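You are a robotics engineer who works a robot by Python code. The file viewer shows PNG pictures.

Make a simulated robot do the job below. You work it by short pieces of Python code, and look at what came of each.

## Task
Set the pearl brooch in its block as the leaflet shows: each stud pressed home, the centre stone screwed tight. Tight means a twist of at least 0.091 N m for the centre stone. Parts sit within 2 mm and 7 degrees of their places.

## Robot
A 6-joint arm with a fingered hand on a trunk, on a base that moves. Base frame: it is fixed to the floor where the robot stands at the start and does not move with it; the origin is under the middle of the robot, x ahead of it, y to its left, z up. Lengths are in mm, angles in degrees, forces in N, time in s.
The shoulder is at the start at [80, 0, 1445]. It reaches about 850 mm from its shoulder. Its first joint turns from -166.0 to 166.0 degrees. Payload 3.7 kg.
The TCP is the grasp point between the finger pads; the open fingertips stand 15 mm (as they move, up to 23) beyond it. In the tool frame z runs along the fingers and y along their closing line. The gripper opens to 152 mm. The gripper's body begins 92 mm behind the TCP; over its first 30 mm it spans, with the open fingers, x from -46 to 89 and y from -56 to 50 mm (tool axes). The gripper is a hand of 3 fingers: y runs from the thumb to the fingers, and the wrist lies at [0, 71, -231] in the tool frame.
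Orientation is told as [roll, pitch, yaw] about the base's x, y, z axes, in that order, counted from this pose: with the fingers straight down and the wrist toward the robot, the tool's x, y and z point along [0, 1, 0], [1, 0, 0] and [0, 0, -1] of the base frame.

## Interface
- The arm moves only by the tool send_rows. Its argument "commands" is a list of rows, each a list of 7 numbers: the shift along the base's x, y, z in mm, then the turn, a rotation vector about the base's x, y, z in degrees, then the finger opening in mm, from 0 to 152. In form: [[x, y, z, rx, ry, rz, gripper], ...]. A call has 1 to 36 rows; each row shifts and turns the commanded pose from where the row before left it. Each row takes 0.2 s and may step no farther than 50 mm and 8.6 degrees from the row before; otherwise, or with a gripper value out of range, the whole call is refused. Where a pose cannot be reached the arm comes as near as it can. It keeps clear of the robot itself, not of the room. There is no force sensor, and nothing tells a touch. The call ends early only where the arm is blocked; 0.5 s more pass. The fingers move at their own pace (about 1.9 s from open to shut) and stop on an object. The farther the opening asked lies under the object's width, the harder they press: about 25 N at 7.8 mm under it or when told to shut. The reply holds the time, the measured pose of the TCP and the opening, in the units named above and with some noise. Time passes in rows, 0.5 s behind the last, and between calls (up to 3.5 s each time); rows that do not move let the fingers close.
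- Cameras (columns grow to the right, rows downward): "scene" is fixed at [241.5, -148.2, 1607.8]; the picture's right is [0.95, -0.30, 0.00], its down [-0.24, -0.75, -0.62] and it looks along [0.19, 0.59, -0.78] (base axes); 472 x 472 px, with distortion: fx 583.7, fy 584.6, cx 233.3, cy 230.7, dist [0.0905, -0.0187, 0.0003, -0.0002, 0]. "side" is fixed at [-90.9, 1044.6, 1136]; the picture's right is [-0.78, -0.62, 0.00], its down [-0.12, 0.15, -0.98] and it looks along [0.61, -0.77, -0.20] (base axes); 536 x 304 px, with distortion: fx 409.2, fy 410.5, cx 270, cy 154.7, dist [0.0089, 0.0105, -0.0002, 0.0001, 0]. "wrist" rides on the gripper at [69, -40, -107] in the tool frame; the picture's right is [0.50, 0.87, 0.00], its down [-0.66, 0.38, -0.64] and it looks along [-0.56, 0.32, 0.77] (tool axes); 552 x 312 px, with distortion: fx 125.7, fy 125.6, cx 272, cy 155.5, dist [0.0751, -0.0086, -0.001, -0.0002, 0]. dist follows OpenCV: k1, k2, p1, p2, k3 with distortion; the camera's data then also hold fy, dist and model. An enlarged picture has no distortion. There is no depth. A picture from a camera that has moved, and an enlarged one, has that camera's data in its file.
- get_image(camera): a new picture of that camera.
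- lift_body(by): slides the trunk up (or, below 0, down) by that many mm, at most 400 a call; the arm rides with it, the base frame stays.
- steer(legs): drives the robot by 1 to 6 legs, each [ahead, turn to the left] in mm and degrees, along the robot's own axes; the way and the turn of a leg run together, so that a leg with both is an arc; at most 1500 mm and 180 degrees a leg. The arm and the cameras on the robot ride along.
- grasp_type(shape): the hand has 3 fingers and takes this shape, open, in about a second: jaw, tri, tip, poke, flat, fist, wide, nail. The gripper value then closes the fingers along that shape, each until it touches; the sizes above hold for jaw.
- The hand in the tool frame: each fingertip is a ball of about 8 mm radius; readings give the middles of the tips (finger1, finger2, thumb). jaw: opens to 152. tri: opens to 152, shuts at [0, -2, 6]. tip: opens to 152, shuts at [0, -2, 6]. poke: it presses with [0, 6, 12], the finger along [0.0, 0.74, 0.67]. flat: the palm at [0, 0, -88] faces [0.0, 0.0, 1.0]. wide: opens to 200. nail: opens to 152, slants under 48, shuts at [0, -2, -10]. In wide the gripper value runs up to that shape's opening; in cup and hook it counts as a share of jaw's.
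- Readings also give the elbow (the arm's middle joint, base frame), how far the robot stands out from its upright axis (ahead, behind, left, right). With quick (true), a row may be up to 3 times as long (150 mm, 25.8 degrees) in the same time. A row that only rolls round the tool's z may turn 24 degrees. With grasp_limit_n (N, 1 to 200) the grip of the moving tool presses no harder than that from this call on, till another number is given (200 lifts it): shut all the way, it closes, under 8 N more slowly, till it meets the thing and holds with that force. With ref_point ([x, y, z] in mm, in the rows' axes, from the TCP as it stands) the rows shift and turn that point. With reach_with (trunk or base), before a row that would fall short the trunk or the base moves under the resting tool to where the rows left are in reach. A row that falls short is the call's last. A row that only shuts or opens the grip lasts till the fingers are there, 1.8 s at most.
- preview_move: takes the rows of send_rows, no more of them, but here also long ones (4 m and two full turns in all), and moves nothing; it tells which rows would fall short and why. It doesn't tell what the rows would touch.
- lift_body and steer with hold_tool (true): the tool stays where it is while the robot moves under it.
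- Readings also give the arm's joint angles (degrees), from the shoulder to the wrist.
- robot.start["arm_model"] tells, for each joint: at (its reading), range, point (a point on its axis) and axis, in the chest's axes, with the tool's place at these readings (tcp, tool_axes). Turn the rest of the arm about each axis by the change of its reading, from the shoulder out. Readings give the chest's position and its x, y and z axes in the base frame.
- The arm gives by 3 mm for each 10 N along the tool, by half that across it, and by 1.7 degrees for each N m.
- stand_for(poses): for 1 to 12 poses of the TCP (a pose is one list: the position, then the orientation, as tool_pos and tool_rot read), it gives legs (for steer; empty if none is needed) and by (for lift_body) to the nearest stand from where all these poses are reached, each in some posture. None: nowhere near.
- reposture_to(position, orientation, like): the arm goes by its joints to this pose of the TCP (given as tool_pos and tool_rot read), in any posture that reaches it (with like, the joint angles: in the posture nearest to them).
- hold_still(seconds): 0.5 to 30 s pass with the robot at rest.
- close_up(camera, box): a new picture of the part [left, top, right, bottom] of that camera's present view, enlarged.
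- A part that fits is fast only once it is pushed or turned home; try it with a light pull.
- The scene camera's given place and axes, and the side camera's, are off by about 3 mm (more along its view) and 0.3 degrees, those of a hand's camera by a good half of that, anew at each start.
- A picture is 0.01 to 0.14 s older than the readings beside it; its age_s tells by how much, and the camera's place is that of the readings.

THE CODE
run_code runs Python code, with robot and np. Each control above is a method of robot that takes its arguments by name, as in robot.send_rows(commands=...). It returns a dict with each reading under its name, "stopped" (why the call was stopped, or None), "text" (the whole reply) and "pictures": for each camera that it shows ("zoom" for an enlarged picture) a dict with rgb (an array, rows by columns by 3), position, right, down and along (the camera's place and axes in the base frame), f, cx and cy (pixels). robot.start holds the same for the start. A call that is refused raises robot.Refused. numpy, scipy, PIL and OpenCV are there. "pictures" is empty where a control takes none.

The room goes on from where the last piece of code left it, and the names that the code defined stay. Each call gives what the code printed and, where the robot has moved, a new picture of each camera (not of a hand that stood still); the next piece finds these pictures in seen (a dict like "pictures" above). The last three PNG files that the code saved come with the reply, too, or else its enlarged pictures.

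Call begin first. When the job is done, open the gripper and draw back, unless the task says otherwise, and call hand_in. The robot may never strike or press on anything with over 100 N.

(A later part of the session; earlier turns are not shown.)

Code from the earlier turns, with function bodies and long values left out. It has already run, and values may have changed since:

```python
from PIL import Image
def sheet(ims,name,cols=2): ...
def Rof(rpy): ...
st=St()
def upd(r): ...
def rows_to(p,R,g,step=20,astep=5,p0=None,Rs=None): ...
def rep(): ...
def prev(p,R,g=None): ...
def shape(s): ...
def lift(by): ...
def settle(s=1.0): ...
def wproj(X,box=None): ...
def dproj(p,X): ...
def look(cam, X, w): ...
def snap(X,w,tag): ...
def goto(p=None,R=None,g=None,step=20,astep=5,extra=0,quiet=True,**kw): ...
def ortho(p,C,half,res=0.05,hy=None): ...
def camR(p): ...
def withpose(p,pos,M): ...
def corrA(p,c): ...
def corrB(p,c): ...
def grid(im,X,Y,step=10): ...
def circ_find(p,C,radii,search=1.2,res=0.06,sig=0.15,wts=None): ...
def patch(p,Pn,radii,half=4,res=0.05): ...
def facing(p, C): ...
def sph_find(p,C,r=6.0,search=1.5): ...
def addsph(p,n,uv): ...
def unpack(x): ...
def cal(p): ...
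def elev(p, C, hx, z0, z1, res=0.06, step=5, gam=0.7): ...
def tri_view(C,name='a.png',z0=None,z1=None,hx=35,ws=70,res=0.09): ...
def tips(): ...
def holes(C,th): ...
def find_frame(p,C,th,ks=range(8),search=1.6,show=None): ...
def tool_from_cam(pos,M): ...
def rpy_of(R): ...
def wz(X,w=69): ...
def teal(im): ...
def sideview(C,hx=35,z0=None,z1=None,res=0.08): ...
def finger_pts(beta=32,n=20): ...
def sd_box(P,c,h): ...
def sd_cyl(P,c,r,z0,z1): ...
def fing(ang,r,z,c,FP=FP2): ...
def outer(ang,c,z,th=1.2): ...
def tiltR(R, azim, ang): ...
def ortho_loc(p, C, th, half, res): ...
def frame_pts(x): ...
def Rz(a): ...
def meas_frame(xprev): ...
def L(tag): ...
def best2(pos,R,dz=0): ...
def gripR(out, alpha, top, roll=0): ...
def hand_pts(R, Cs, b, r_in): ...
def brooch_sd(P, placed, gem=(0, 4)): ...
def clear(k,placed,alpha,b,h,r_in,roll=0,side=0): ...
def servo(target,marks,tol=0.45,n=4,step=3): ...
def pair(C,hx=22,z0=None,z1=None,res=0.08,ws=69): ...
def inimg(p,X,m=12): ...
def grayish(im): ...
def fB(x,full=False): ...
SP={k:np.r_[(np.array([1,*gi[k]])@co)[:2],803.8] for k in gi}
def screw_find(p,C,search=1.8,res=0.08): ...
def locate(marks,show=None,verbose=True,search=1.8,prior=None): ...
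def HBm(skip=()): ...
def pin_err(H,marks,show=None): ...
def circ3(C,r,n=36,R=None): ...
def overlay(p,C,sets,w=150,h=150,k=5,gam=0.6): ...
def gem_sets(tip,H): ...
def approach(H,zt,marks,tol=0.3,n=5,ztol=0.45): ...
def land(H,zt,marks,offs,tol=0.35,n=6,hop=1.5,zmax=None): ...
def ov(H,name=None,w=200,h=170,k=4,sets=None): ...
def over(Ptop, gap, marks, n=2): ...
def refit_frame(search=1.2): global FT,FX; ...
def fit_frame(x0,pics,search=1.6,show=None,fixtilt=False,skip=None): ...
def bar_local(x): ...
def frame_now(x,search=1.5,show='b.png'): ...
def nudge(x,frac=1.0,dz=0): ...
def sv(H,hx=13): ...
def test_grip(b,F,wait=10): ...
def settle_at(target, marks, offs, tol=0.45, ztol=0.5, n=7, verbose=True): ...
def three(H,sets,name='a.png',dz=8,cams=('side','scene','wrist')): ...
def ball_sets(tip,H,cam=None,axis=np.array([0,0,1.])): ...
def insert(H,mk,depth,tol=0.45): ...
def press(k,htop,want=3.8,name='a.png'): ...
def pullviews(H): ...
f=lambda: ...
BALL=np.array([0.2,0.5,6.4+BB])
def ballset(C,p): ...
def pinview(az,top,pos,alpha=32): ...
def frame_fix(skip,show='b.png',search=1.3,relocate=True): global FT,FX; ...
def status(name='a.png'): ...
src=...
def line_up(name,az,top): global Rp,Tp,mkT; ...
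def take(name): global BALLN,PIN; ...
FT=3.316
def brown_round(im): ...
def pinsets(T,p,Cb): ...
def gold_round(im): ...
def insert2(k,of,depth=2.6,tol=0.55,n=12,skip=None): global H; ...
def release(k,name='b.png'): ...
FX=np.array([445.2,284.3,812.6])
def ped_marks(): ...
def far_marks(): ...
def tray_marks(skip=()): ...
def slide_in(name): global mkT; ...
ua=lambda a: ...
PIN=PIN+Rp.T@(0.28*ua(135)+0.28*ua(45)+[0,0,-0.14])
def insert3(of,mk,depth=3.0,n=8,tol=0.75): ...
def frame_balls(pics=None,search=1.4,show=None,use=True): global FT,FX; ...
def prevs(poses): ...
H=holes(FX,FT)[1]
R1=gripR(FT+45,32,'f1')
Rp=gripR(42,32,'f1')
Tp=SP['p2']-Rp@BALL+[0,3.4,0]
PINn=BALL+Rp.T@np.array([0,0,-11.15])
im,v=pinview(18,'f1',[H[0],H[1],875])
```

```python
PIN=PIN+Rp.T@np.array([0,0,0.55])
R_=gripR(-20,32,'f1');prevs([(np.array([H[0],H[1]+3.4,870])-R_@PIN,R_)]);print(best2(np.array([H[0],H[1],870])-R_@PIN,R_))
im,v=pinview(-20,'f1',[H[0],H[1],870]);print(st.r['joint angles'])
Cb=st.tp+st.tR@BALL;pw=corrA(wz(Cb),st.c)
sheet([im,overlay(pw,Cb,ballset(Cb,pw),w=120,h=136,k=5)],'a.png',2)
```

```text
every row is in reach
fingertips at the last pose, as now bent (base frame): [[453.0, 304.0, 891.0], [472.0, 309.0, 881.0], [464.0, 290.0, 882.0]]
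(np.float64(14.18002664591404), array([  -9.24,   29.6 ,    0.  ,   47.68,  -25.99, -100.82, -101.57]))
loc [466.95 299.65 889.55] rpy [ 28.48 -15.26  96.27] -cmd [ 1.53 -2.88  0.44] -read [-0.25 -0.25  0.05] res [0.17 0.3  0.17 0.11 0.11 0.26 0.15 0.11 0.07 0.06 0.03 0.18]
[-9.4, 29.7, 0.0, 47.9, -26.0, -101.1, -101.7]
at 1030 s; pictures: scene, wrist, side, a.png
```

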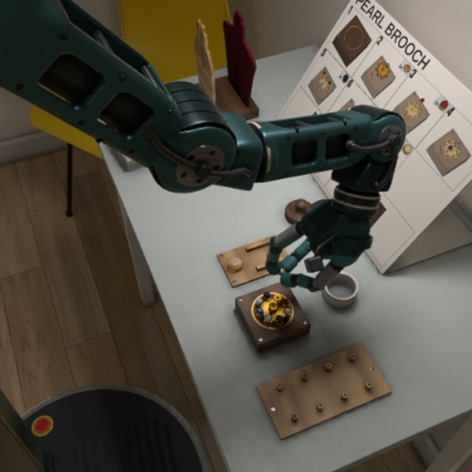

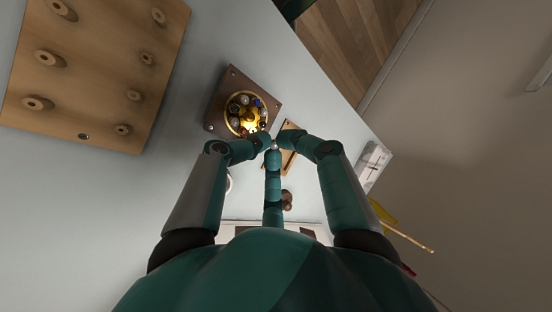

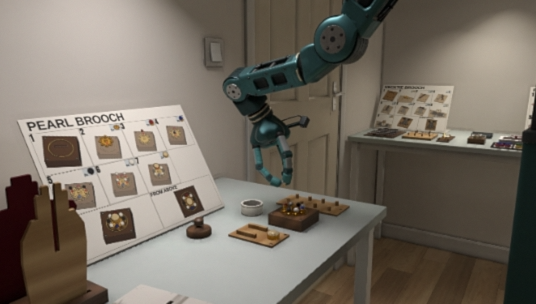

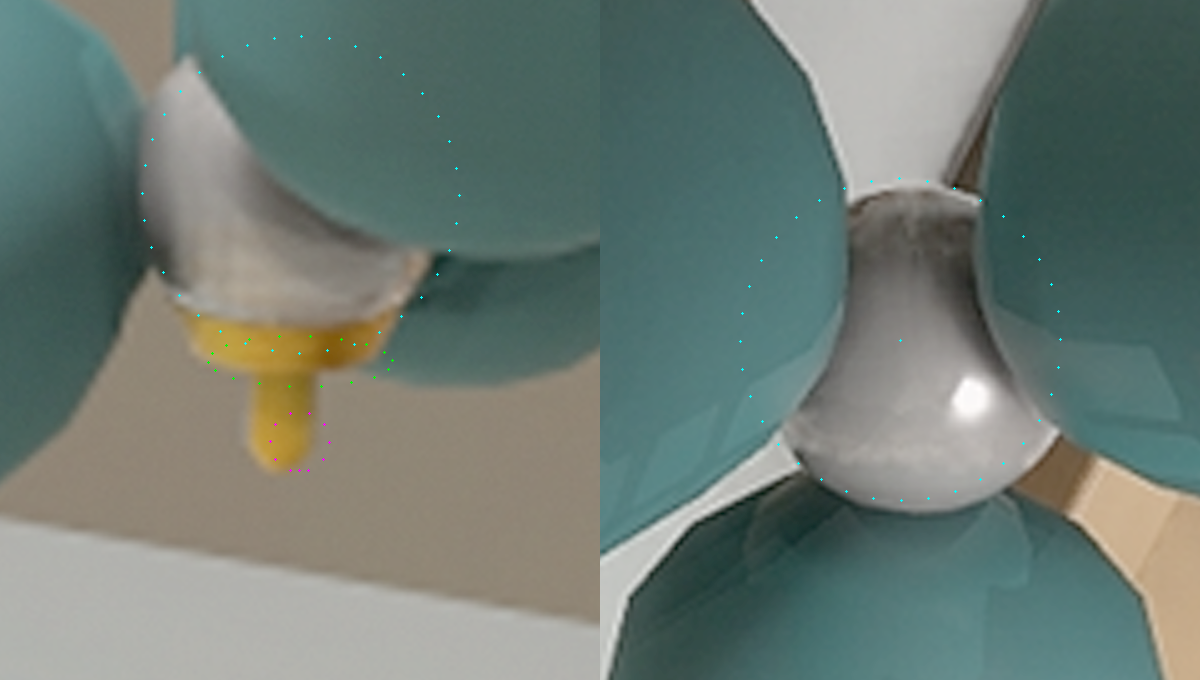

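```python
PIN=PIN+Rp.T@(0.85*ua(42+100));BALLN=BALL+Rp.T@(0.45*ua(42+80)+[0,0,0.7])
R1=gripR(FT+45,32,'f1')
goto(H+[0,2.6,45]-R1@PIN,R1,astep=3)
goto(H+[0,2.6,9]-R1@PIN,step=5);upd(robot.hold_still(seconds=0.7));print(st.r['joint angles'])
e=pin_err(H,far_marks(),show='b.png');print(tips());of=[st.tp-st.p]
T=st.tp+st.tR@PIN
P=three(H,lambda p:pinsets(T,p,st.tp+st.tR@BALLN),dz=8)
```

```text
[-24.7, 16.8, 0.0, 58.6, -36.1, -70.1, -145.9]
loc [466.39 303.77 842.34] rpy [ 28.2  -15.4  166.69] -cmd [ 1.64 -4.13  1.63] -read [-0.11  0.37  0.94] res [0.05 0.15 0.09 0.07 0.11 0.09]
   pin - hole [ 1.64 -1.46 10.61]
open 8.1 r [13.2 12.5 11. ] z [5.7 5.7 5.3]
at 1038 s; pictures: scene, wrist, side, b.png, a.png
```

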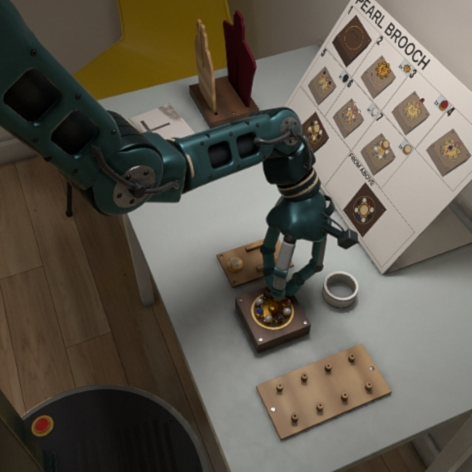

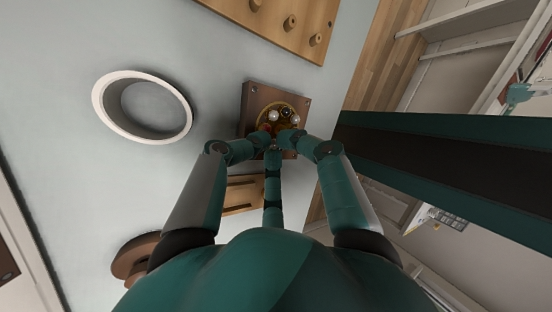

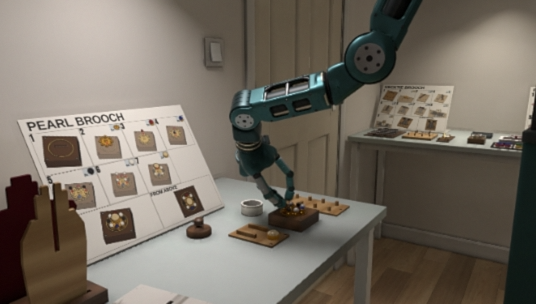

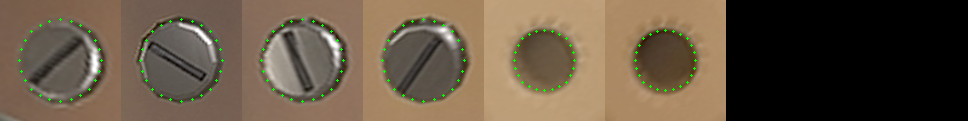

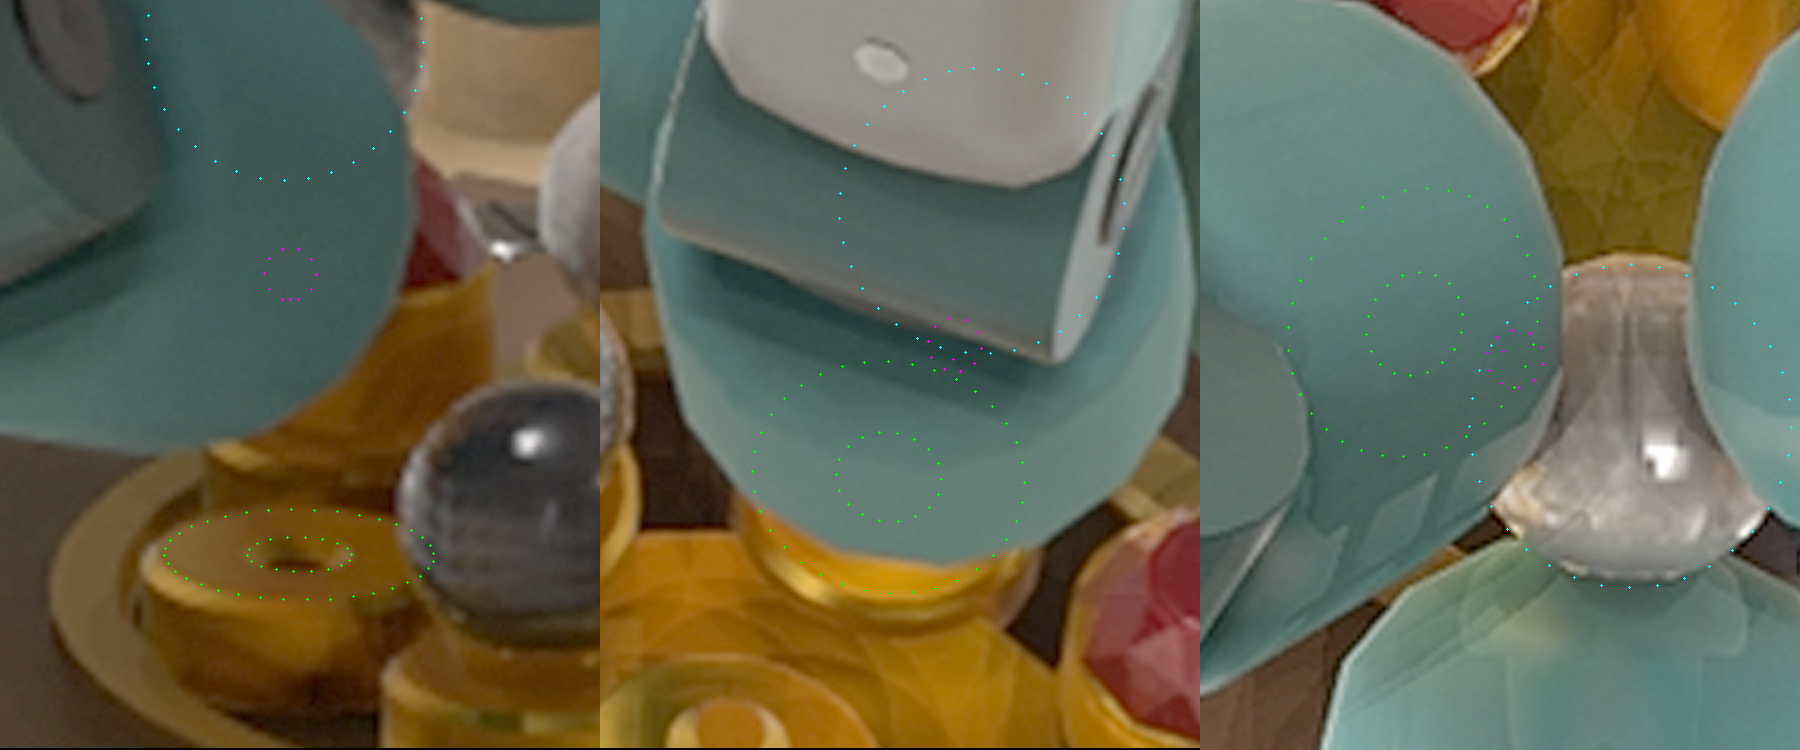

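```python
o=of[0]*0.8+0.2*np.array([0.5,-3,0.5])
goto(H+[0,0,7]-st.tR@PIN-o,step=1.5);upd(robot.hold_still(seconds=0.5))
e=pin_err(H,far_marks());of=[o,st.tp-st.p]
pw=corrA(wz(FX,80),st.c);frame_balls([pw],use=False)
o=0.35*of[0]+0.65*of[1]
goto(H+[0,0,2]-st.tR@PIN-o,step=1.2);upd(robot.hold_still(seconds=0.5))
e=pin_err(H,far_marks());of.append(st.tp-st.p);print(tips())
pw=corrA(wz(FX,80),st.c);frame_balls([pw],use=False,show='b.png')
T=st.tp+st.tR@PIN
P=three(H,lambda p:pinsets(T,p,st.tp+st.tR@BALLN),dz=6)
```

```text
loc [463.54 304.76 839.04] rpy [ 28.23 -15.32 166.7 ] -cmd [ 0.2  -4.37  1.71] -read [ 0.34 -0.34 -0.46] res [0.02 0.08 0.08 0.09 0.13 0.12]
   pin - hole [-1.19 -0.48  7.31]
frame [445.71 284.     5.  ] change [-0.04 -0.01 -0.6 ] [(5, [-0.08, 0.0]), (6, [0.01, -0.01]), (7, [0.06, 0.01])]
loc [465.65 305.52 833.15] rpy [ 28.23 -15.35 166.69] -cmd [ 1.54 -3.92  1.03] -read [-1.05 -0.08 -1.15] res [0.01 0.04 0.12 0.07 0.13 0.11]
   pin - hole [0.91 0.28 1.43]
open 8.1 r [13.2 12.5 11. ] z [5.7 5.7 5.3]
frame [445.81 283.99   4.91] change [ 0.06 -0.02 -0.7 ] [(5, [-0.09, 0.02]), (6, [0.02, -0.05]), (7, [0.05, 0.02])]
at 1041 s; pictures: scene, wrist, side, b.png, a.png
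```

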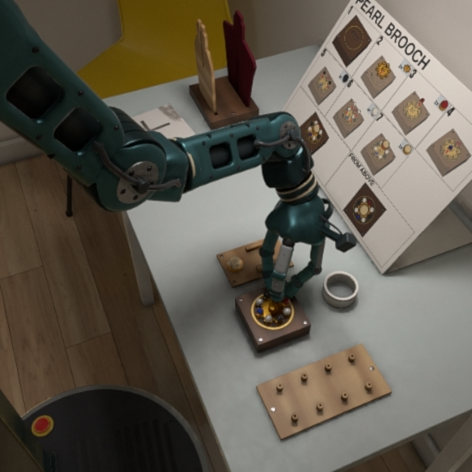

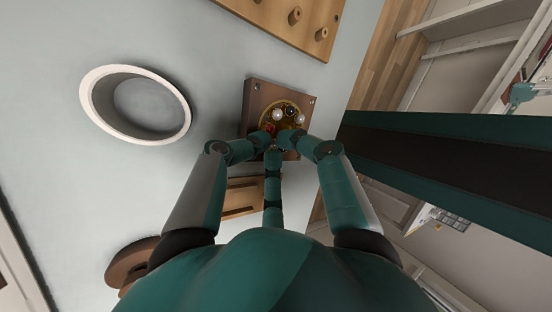

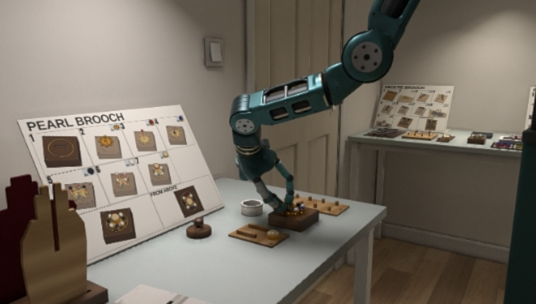

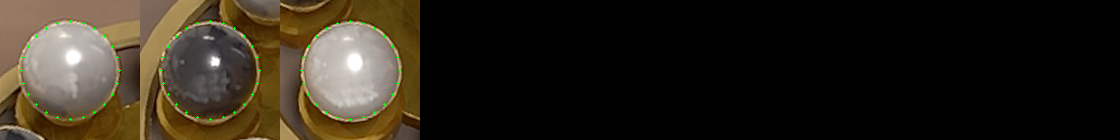

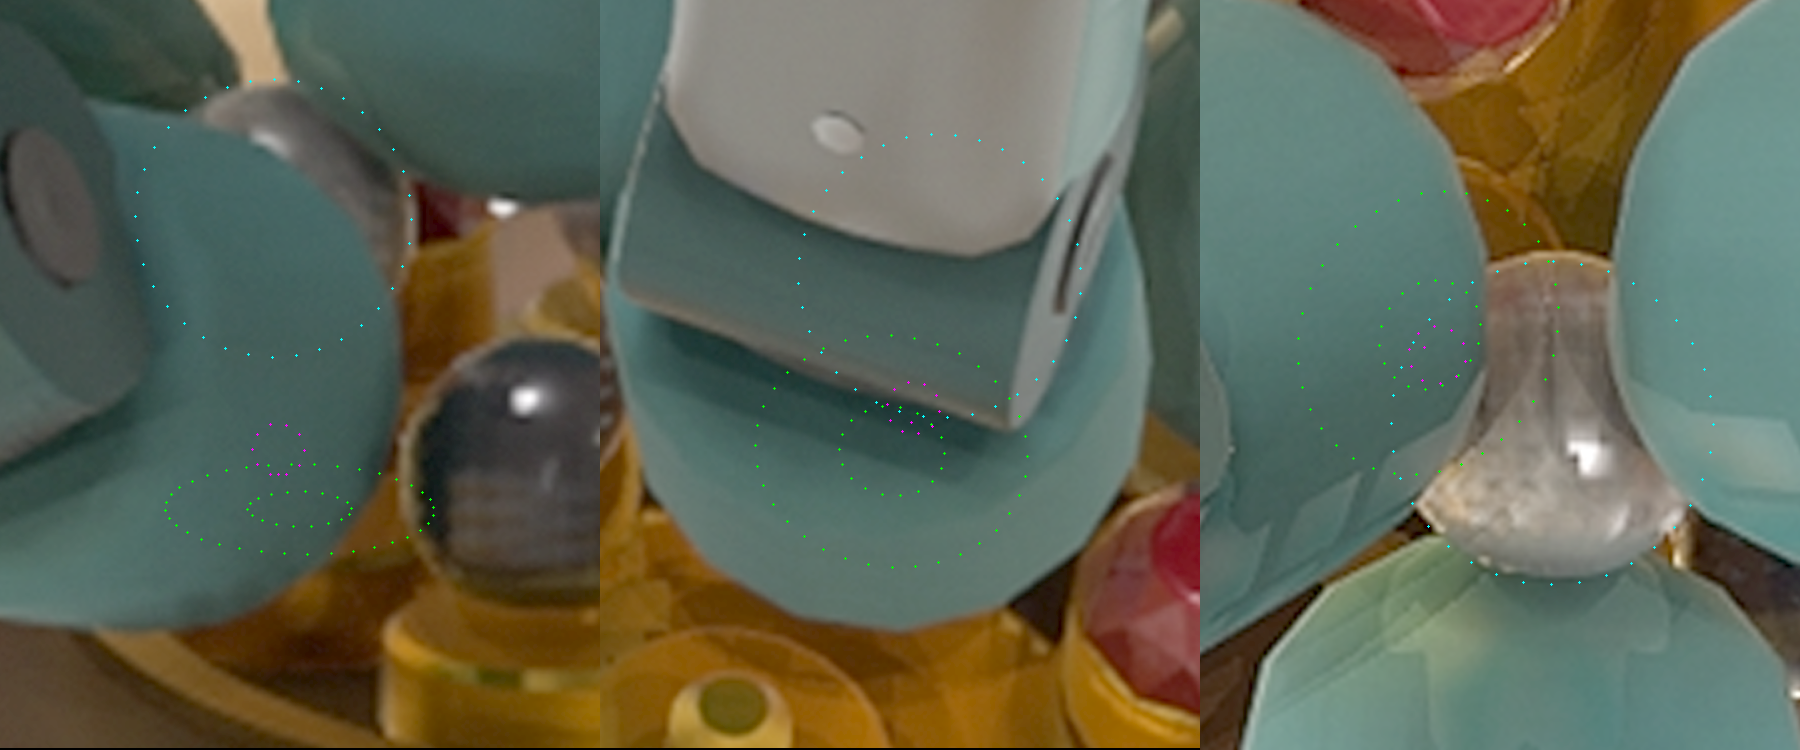

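```python
print(insert3(of,far_marks(),depth=3.0,n=10,tol=0.65))
pw=corrA(wz(FX,80),st.c);frame_balls([pw],use=False)
T=st.tp+st.tR@PIN
P=three(H,lambda p:pinsets(T,p,st.tp+st.tR@BALLN),dz=6)
```

```text
pin - hole [0.23 0.03 0.47] true-cmd [ 1.39 -4.    1.18] open 8.1 r [13.2 12.5 11. ] z [5.7 5.7 5.3]
   pin - hole [ 0.29  0.06 -1.64] true-cmd [ 1.57 -3.96  1.04] open 8.1 r [13.2 12.5 11. ] z [5.7 5.7 5.3]
   pin - hole [ 0.27  0.1  -2.77] true-cmd [ 1.72 -3.87  1.38] open 8.1 r [13.2 12.5 11. ] z [5.7 5.7 5.3]
True
frame [445.62 283.88   4.59] change [-0.12 -0.13 -1.02] [(5, [-0.08, 0.03]), (6, [-0.01, -0.14]), (7, [0.09, 0.06])]
at 1045 s; pictures: scene, wrist, side, a.png
```

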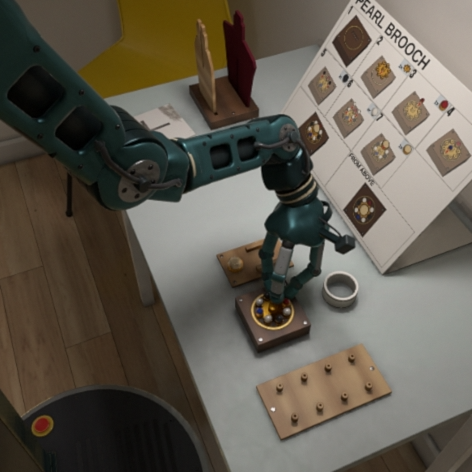

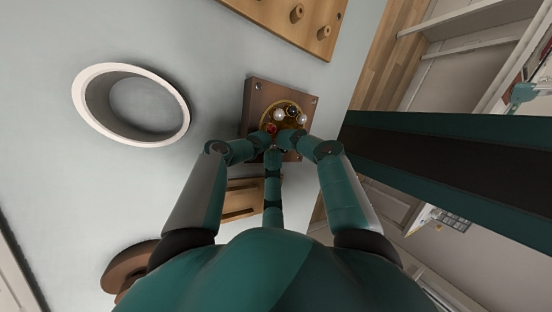

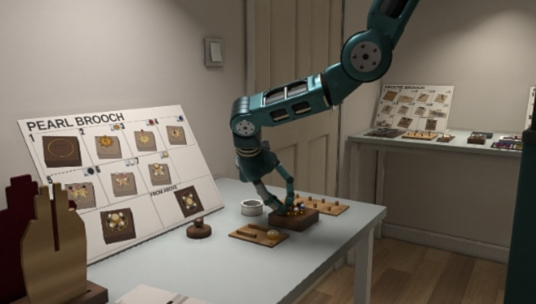

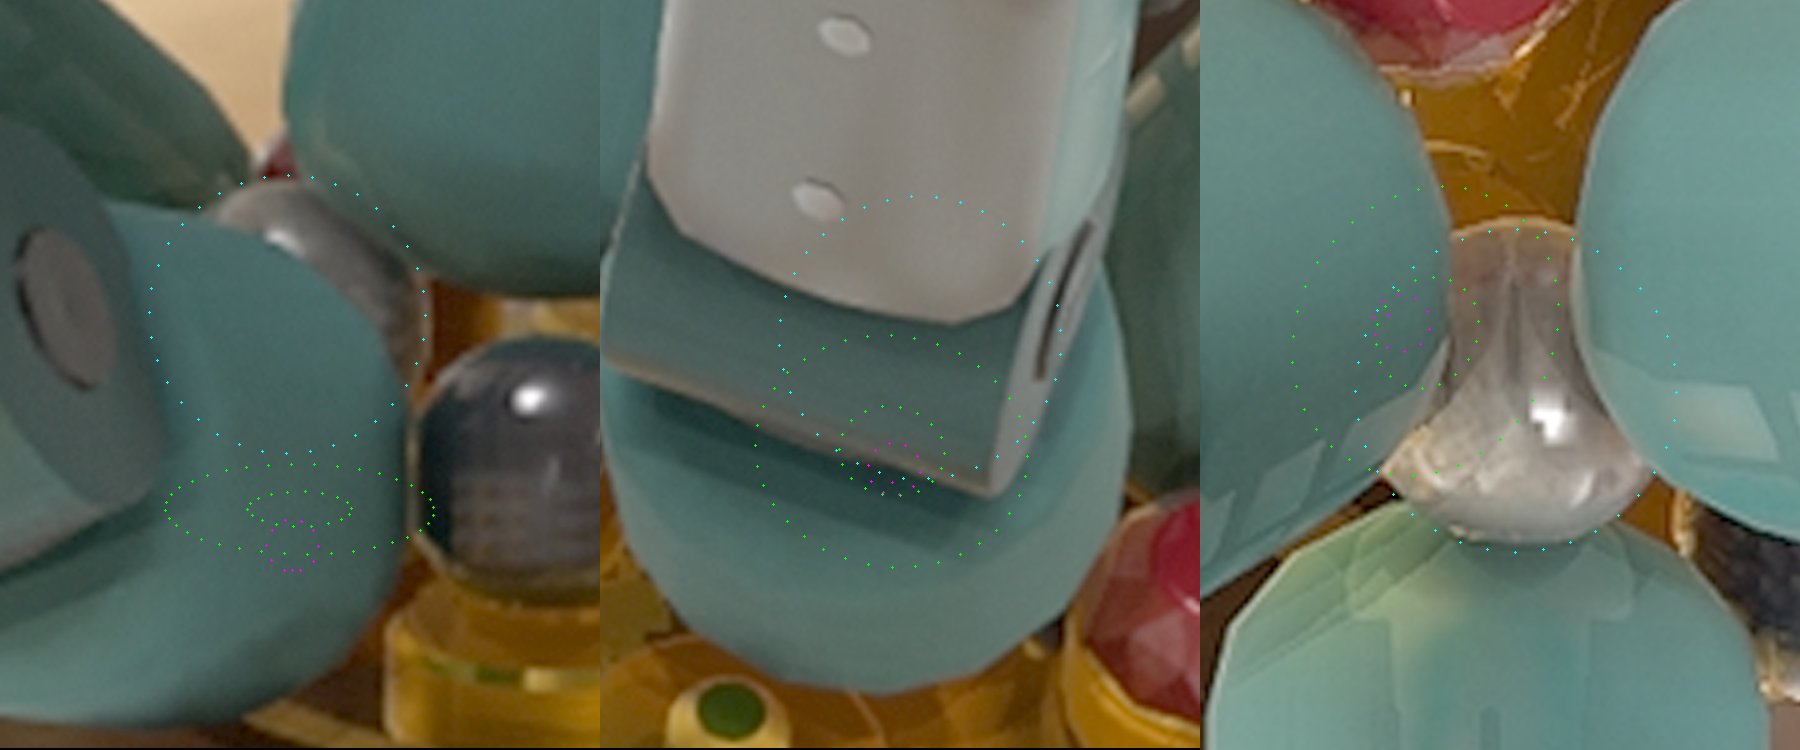

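```python
goto(st.p+[-0.1,0,-0.6],step=0.4);upd(robot.hold_still(seconds=0.5))
release(1)
prevs([(np.array([440,338,885]),Rof([0,0,145]))])
goto([440,338,885],[0,0,145]);shape('poke');st.g=0;upd(robot.hold_still(seconds=0.5));print(st.r['joint angles'])
locate(far_marks())
frame_balls();status()
```

```text
open 13.0 r [15.4 14.9 13.5] z [6.  5.4 6.2]
every row is in reach
fingertips at the last pose, as now bent (base frame): [[427.0, 328.0, 881.0], [443.0, 349.0, 880.0], [453.0, 326.0, 880.0]]
[-25.1, -3.9, 0.0, 98.2, -34.8, -74.0, -117.6]
loc [441.8  334.69 885.2 ] rpy [  0.1    0.02 144.99] -cmd [ 1.8  -3.31  0.2 ] -read [ 0.7  -1.41  0.8 ] res [0.08 0.17 0.07 0.06 0.34]
frame [445.59 283.79   5.26] change [-0.16 -0.22 -0.35] [(1, [0.14, 0.08]), (2, [-0.01, 0.36]), (3, [-0.2, 0.06]), (5, [-0.03, -0.17]), (6, [-0.04, -0.11]), (7, [0.17, -0.06])]
at 1057 s; pictures: scene, wrist, side, b.png, a.png
```

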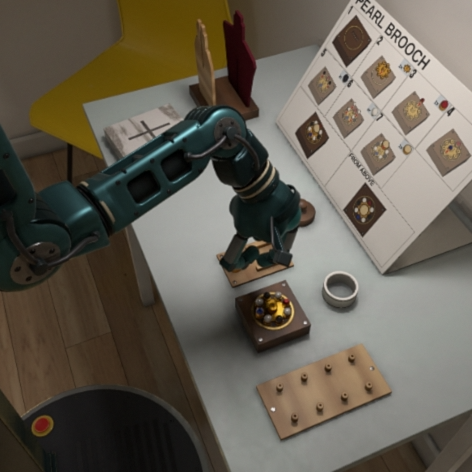

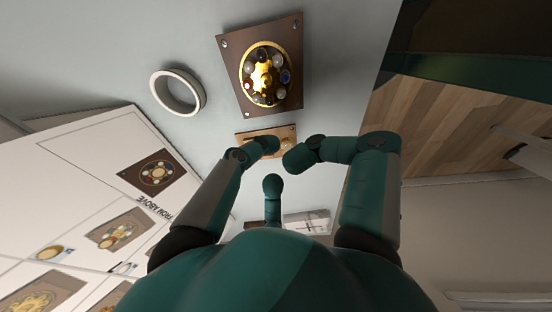

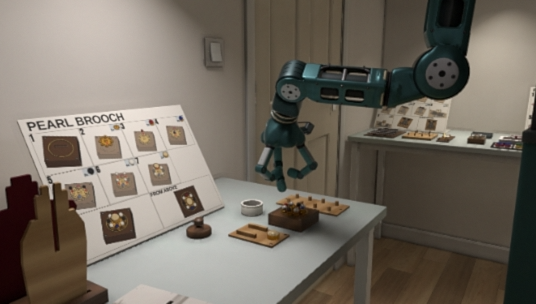

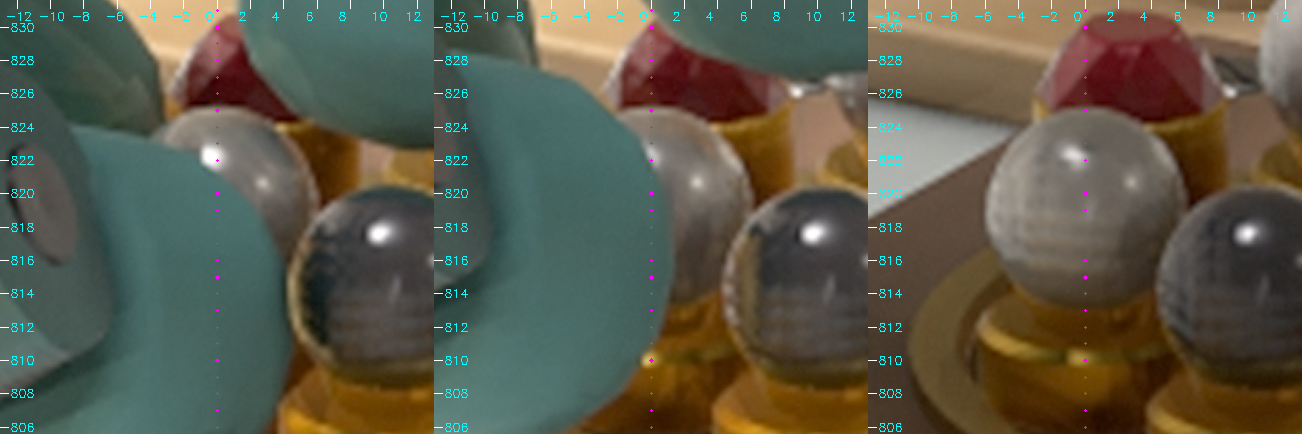

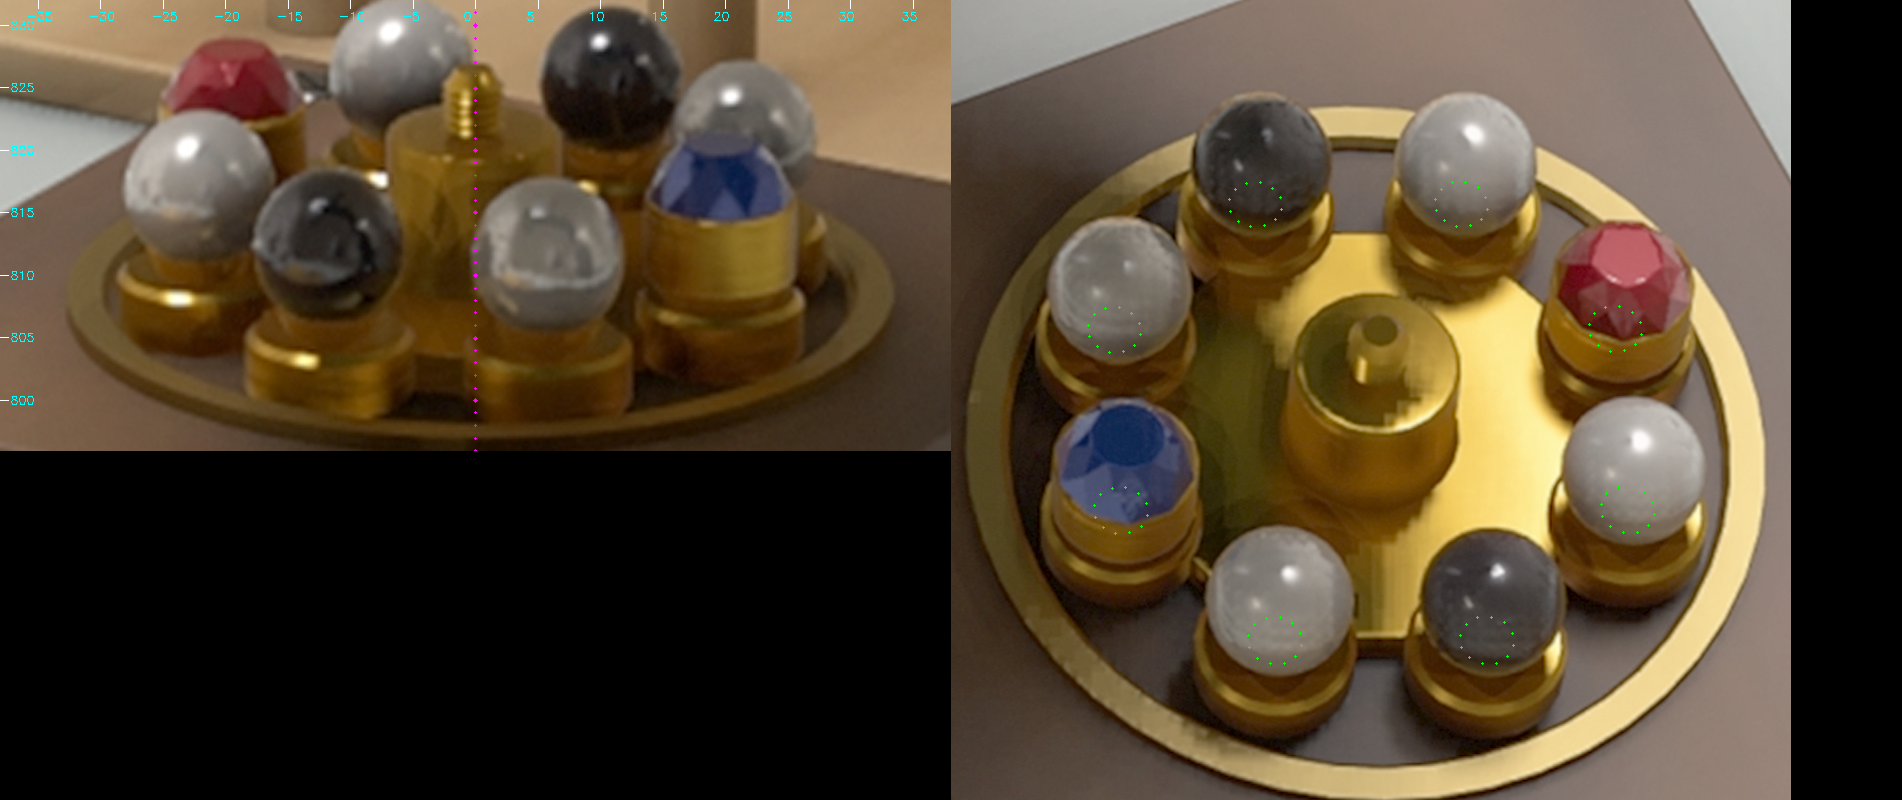

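```python
src=src.replace("pc=pc+[-0.5,-0.7,0]","pc=pc+DRAG");exec(src);DRAG=np.array([-0.5,0.5,0])
st.p=st.p+[1.3,0,0]
print(press(1,12.35,name='b.png'))
goto([440,338,885],[0,0,145]);upd(robot.hold_still(seconds=0.5))
frame_balls(search=1.7);status()
```

```text
off target [0.58 0.53 3.82] true-cmd [ 0.78 -2.87  1.12]
  off target [-0.8  -0.93  0.67] true-cmd [-0.02 -3.79  1.79]
  off target [-0.49  0.04 -0.27] true-cmd [-0.19 -3.37  1.24]
  pressed 3.5 thumb - top [-0.54 -0.45 -3.01] give 0.5 mm ~ 2 N [0.2, -0.7, 5.6]
  pressed 6.0 thumb - top [-0.31 -0.58 -3.46] give 2.5 mm ~ 8 N [-0.2, 1.1, 7.0]
  pressed 7.5 thumb - top [-0.75 -0.23 -3.48] give 4.0 mm ~ 13 N [-0.2, 1.1, 7.0]
True
frame [445.54 283.1    4.47] change [-0.06 -0.69 -0.79] [(1, [0.04, 0.07]), (2, [0.01, 0.3]), (3, [-0.16, 0.09]), (5, [-0.05, -0.17]), (6, [0.01, -0.07]), (7, [0.1, -0.13])]
at 1074 s; pictures: scene, wrist, side, b.png, a.png
```

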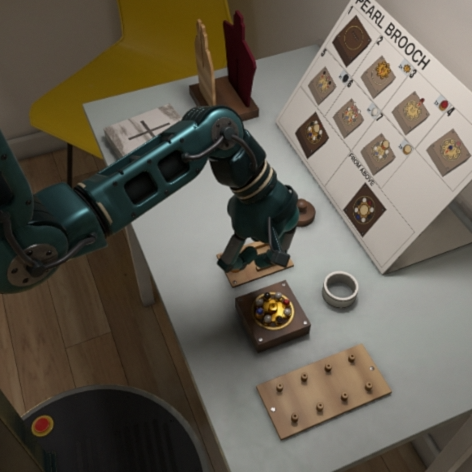

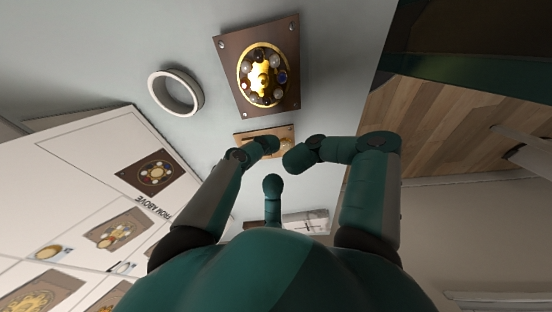

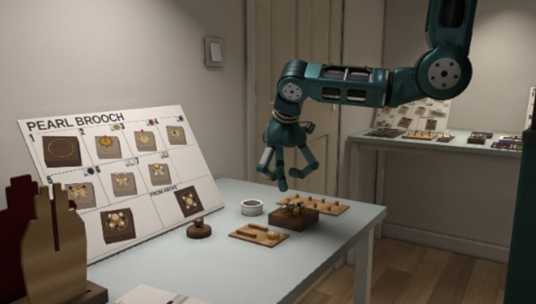

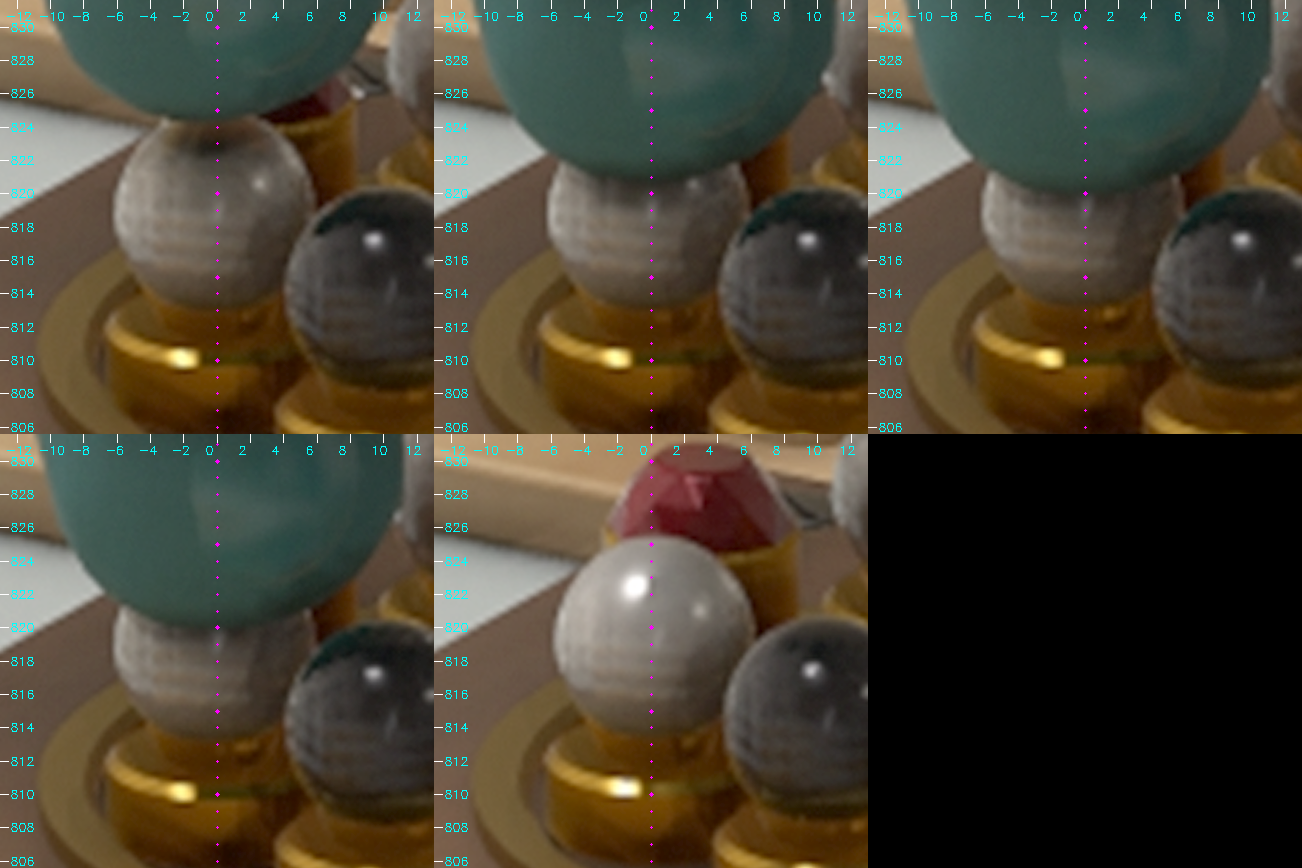

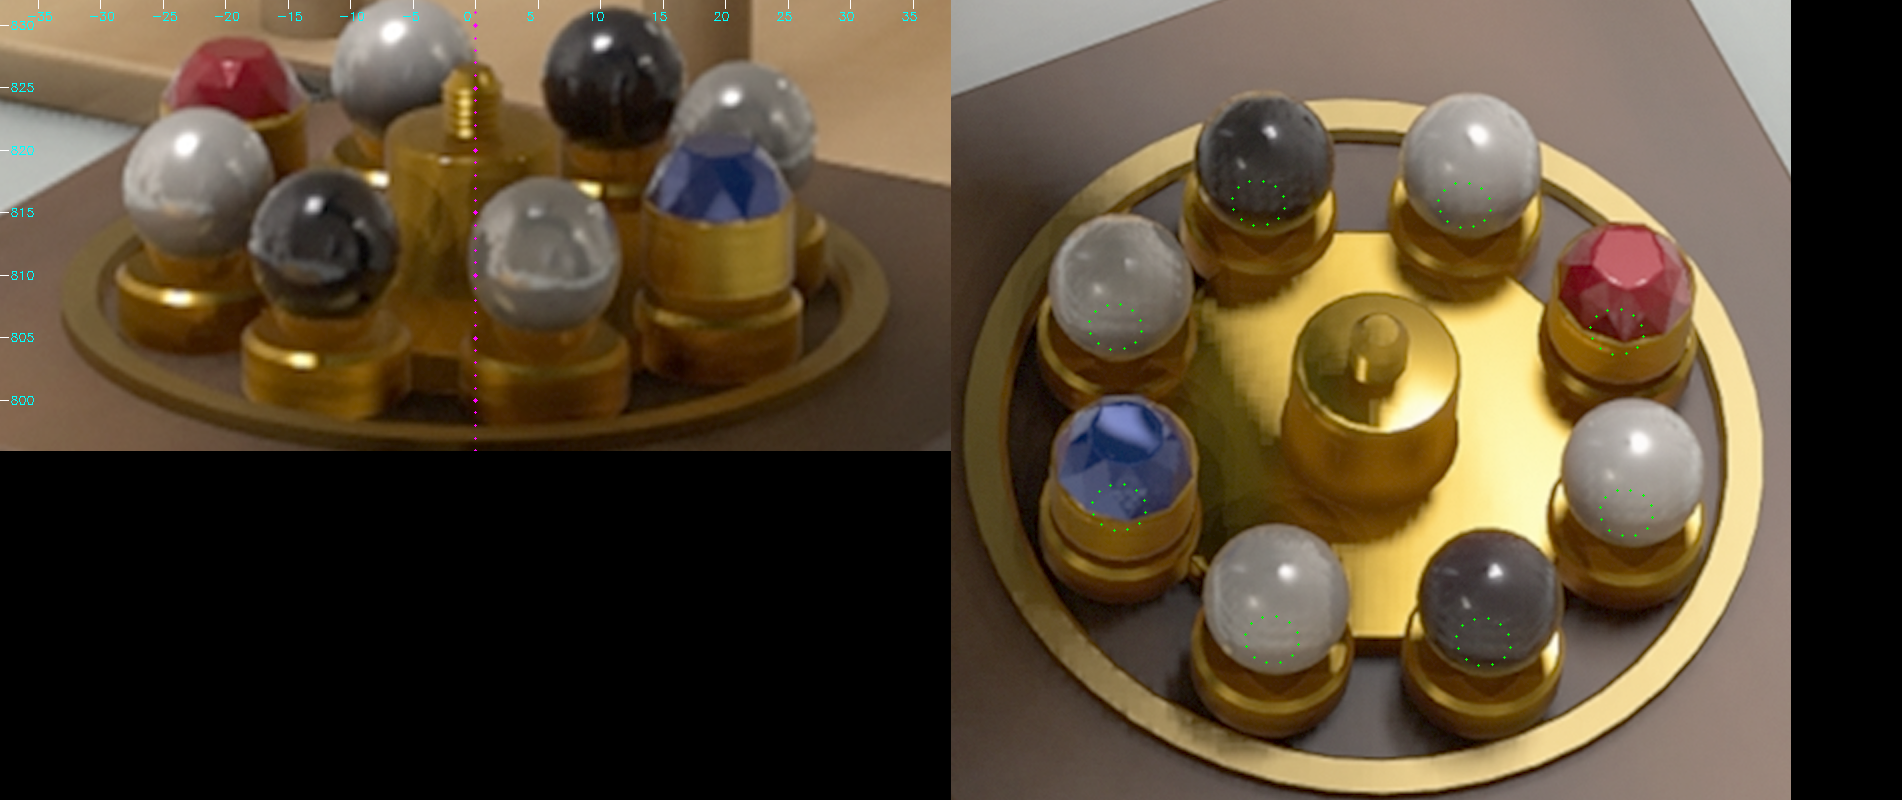

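```python
src2=src.replace("def press(","def repress(").replace("dz=3.5;done=False","dz=5.5;done=False").replace("dz>7.4","dz>9.2").replace("dz=min(7.5,dz+min(2.5,want-give+0.3))","dz=min(9.3,dz+min(2.0,want-give+0.2))").replace("verbose=True","verbose=False").replace("np.linalg.norm(e[:2])>2.2","np.linalg.norm(e[:2])>1.8").replace("goto(pc-[0,0,1],step=0.7)","goto(pc-[0,0,3]-DRAG,step=0.8);goto(pc-[0,0,1],step=0.7)")
exec(src2);DRAG=np.array([-0.5,0.8,0])
for k,nm in ((1,'b.png'),(7,'c.png')):
    print(k,repress(k,12.35,want=5.1,name=nm))
    goto([440,338,885],[0,0,145]);upd(robot.hold_still(seconds=0.5))
    frame_balls(search=1.7)
status()
```

```text
pressed 5.5 thumb - top [ 0.34 -0.36 -3.07] give 2.4 mm ~ 8 N [0.3, 1.0, 4.8]
  pressed 7.5 thumb - top [ 0.71 -0.53 -3.19] give 4.3 mm ~ 14 N [-0.5, 1.0, 5.4]
  pressed 8.5 thumb - top [ 0.78 -0.51 -3.16] give 5.3 mm ~ 18 N [0.2, 1.4, 5.7]
1 True
frame [445.54 283.1    4.46] change [ 0.  0. -0.] [(1, [0.05, 0.07]), (2, [0.01, 0.3]), (3, [-0.15, 0.09]), (5, [-0.06, -0.17]), (6, [0.01, -0.07]), (7, [0.11, -0.13])]
  pressed 5.5 thumb - top [ 0.04 -0.74 -3.04] give 2.5 mm ~ 8 N [0.5, 0.1, 4.5]
  pressed 7.5 thumb - top [ 0.12 -0.61 -3.02] give 4.5 mm ~ 15 N [0.5, 0.1, 4.5]
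  pressed 8.3 thumb - top [-0.02 -0.44 -3.  ] give 5.3 mm ~ 18 N [0.2, 0.7, 5.0]
7 True
frame [445.83 282.92   5.54] change [ 0.29 -0.18  1.08] [(1, [0.03, 0.08]), (2, [0.02, 0.27]), (3, [-0.19, 0.08]), (5, [-0.05, -0.19]), (6, [0.02, -0.06]), (7, [0.08, -0.14])]
at 1110 s; pictures: scene, wrist, side, b.png, c.png, a.png
```

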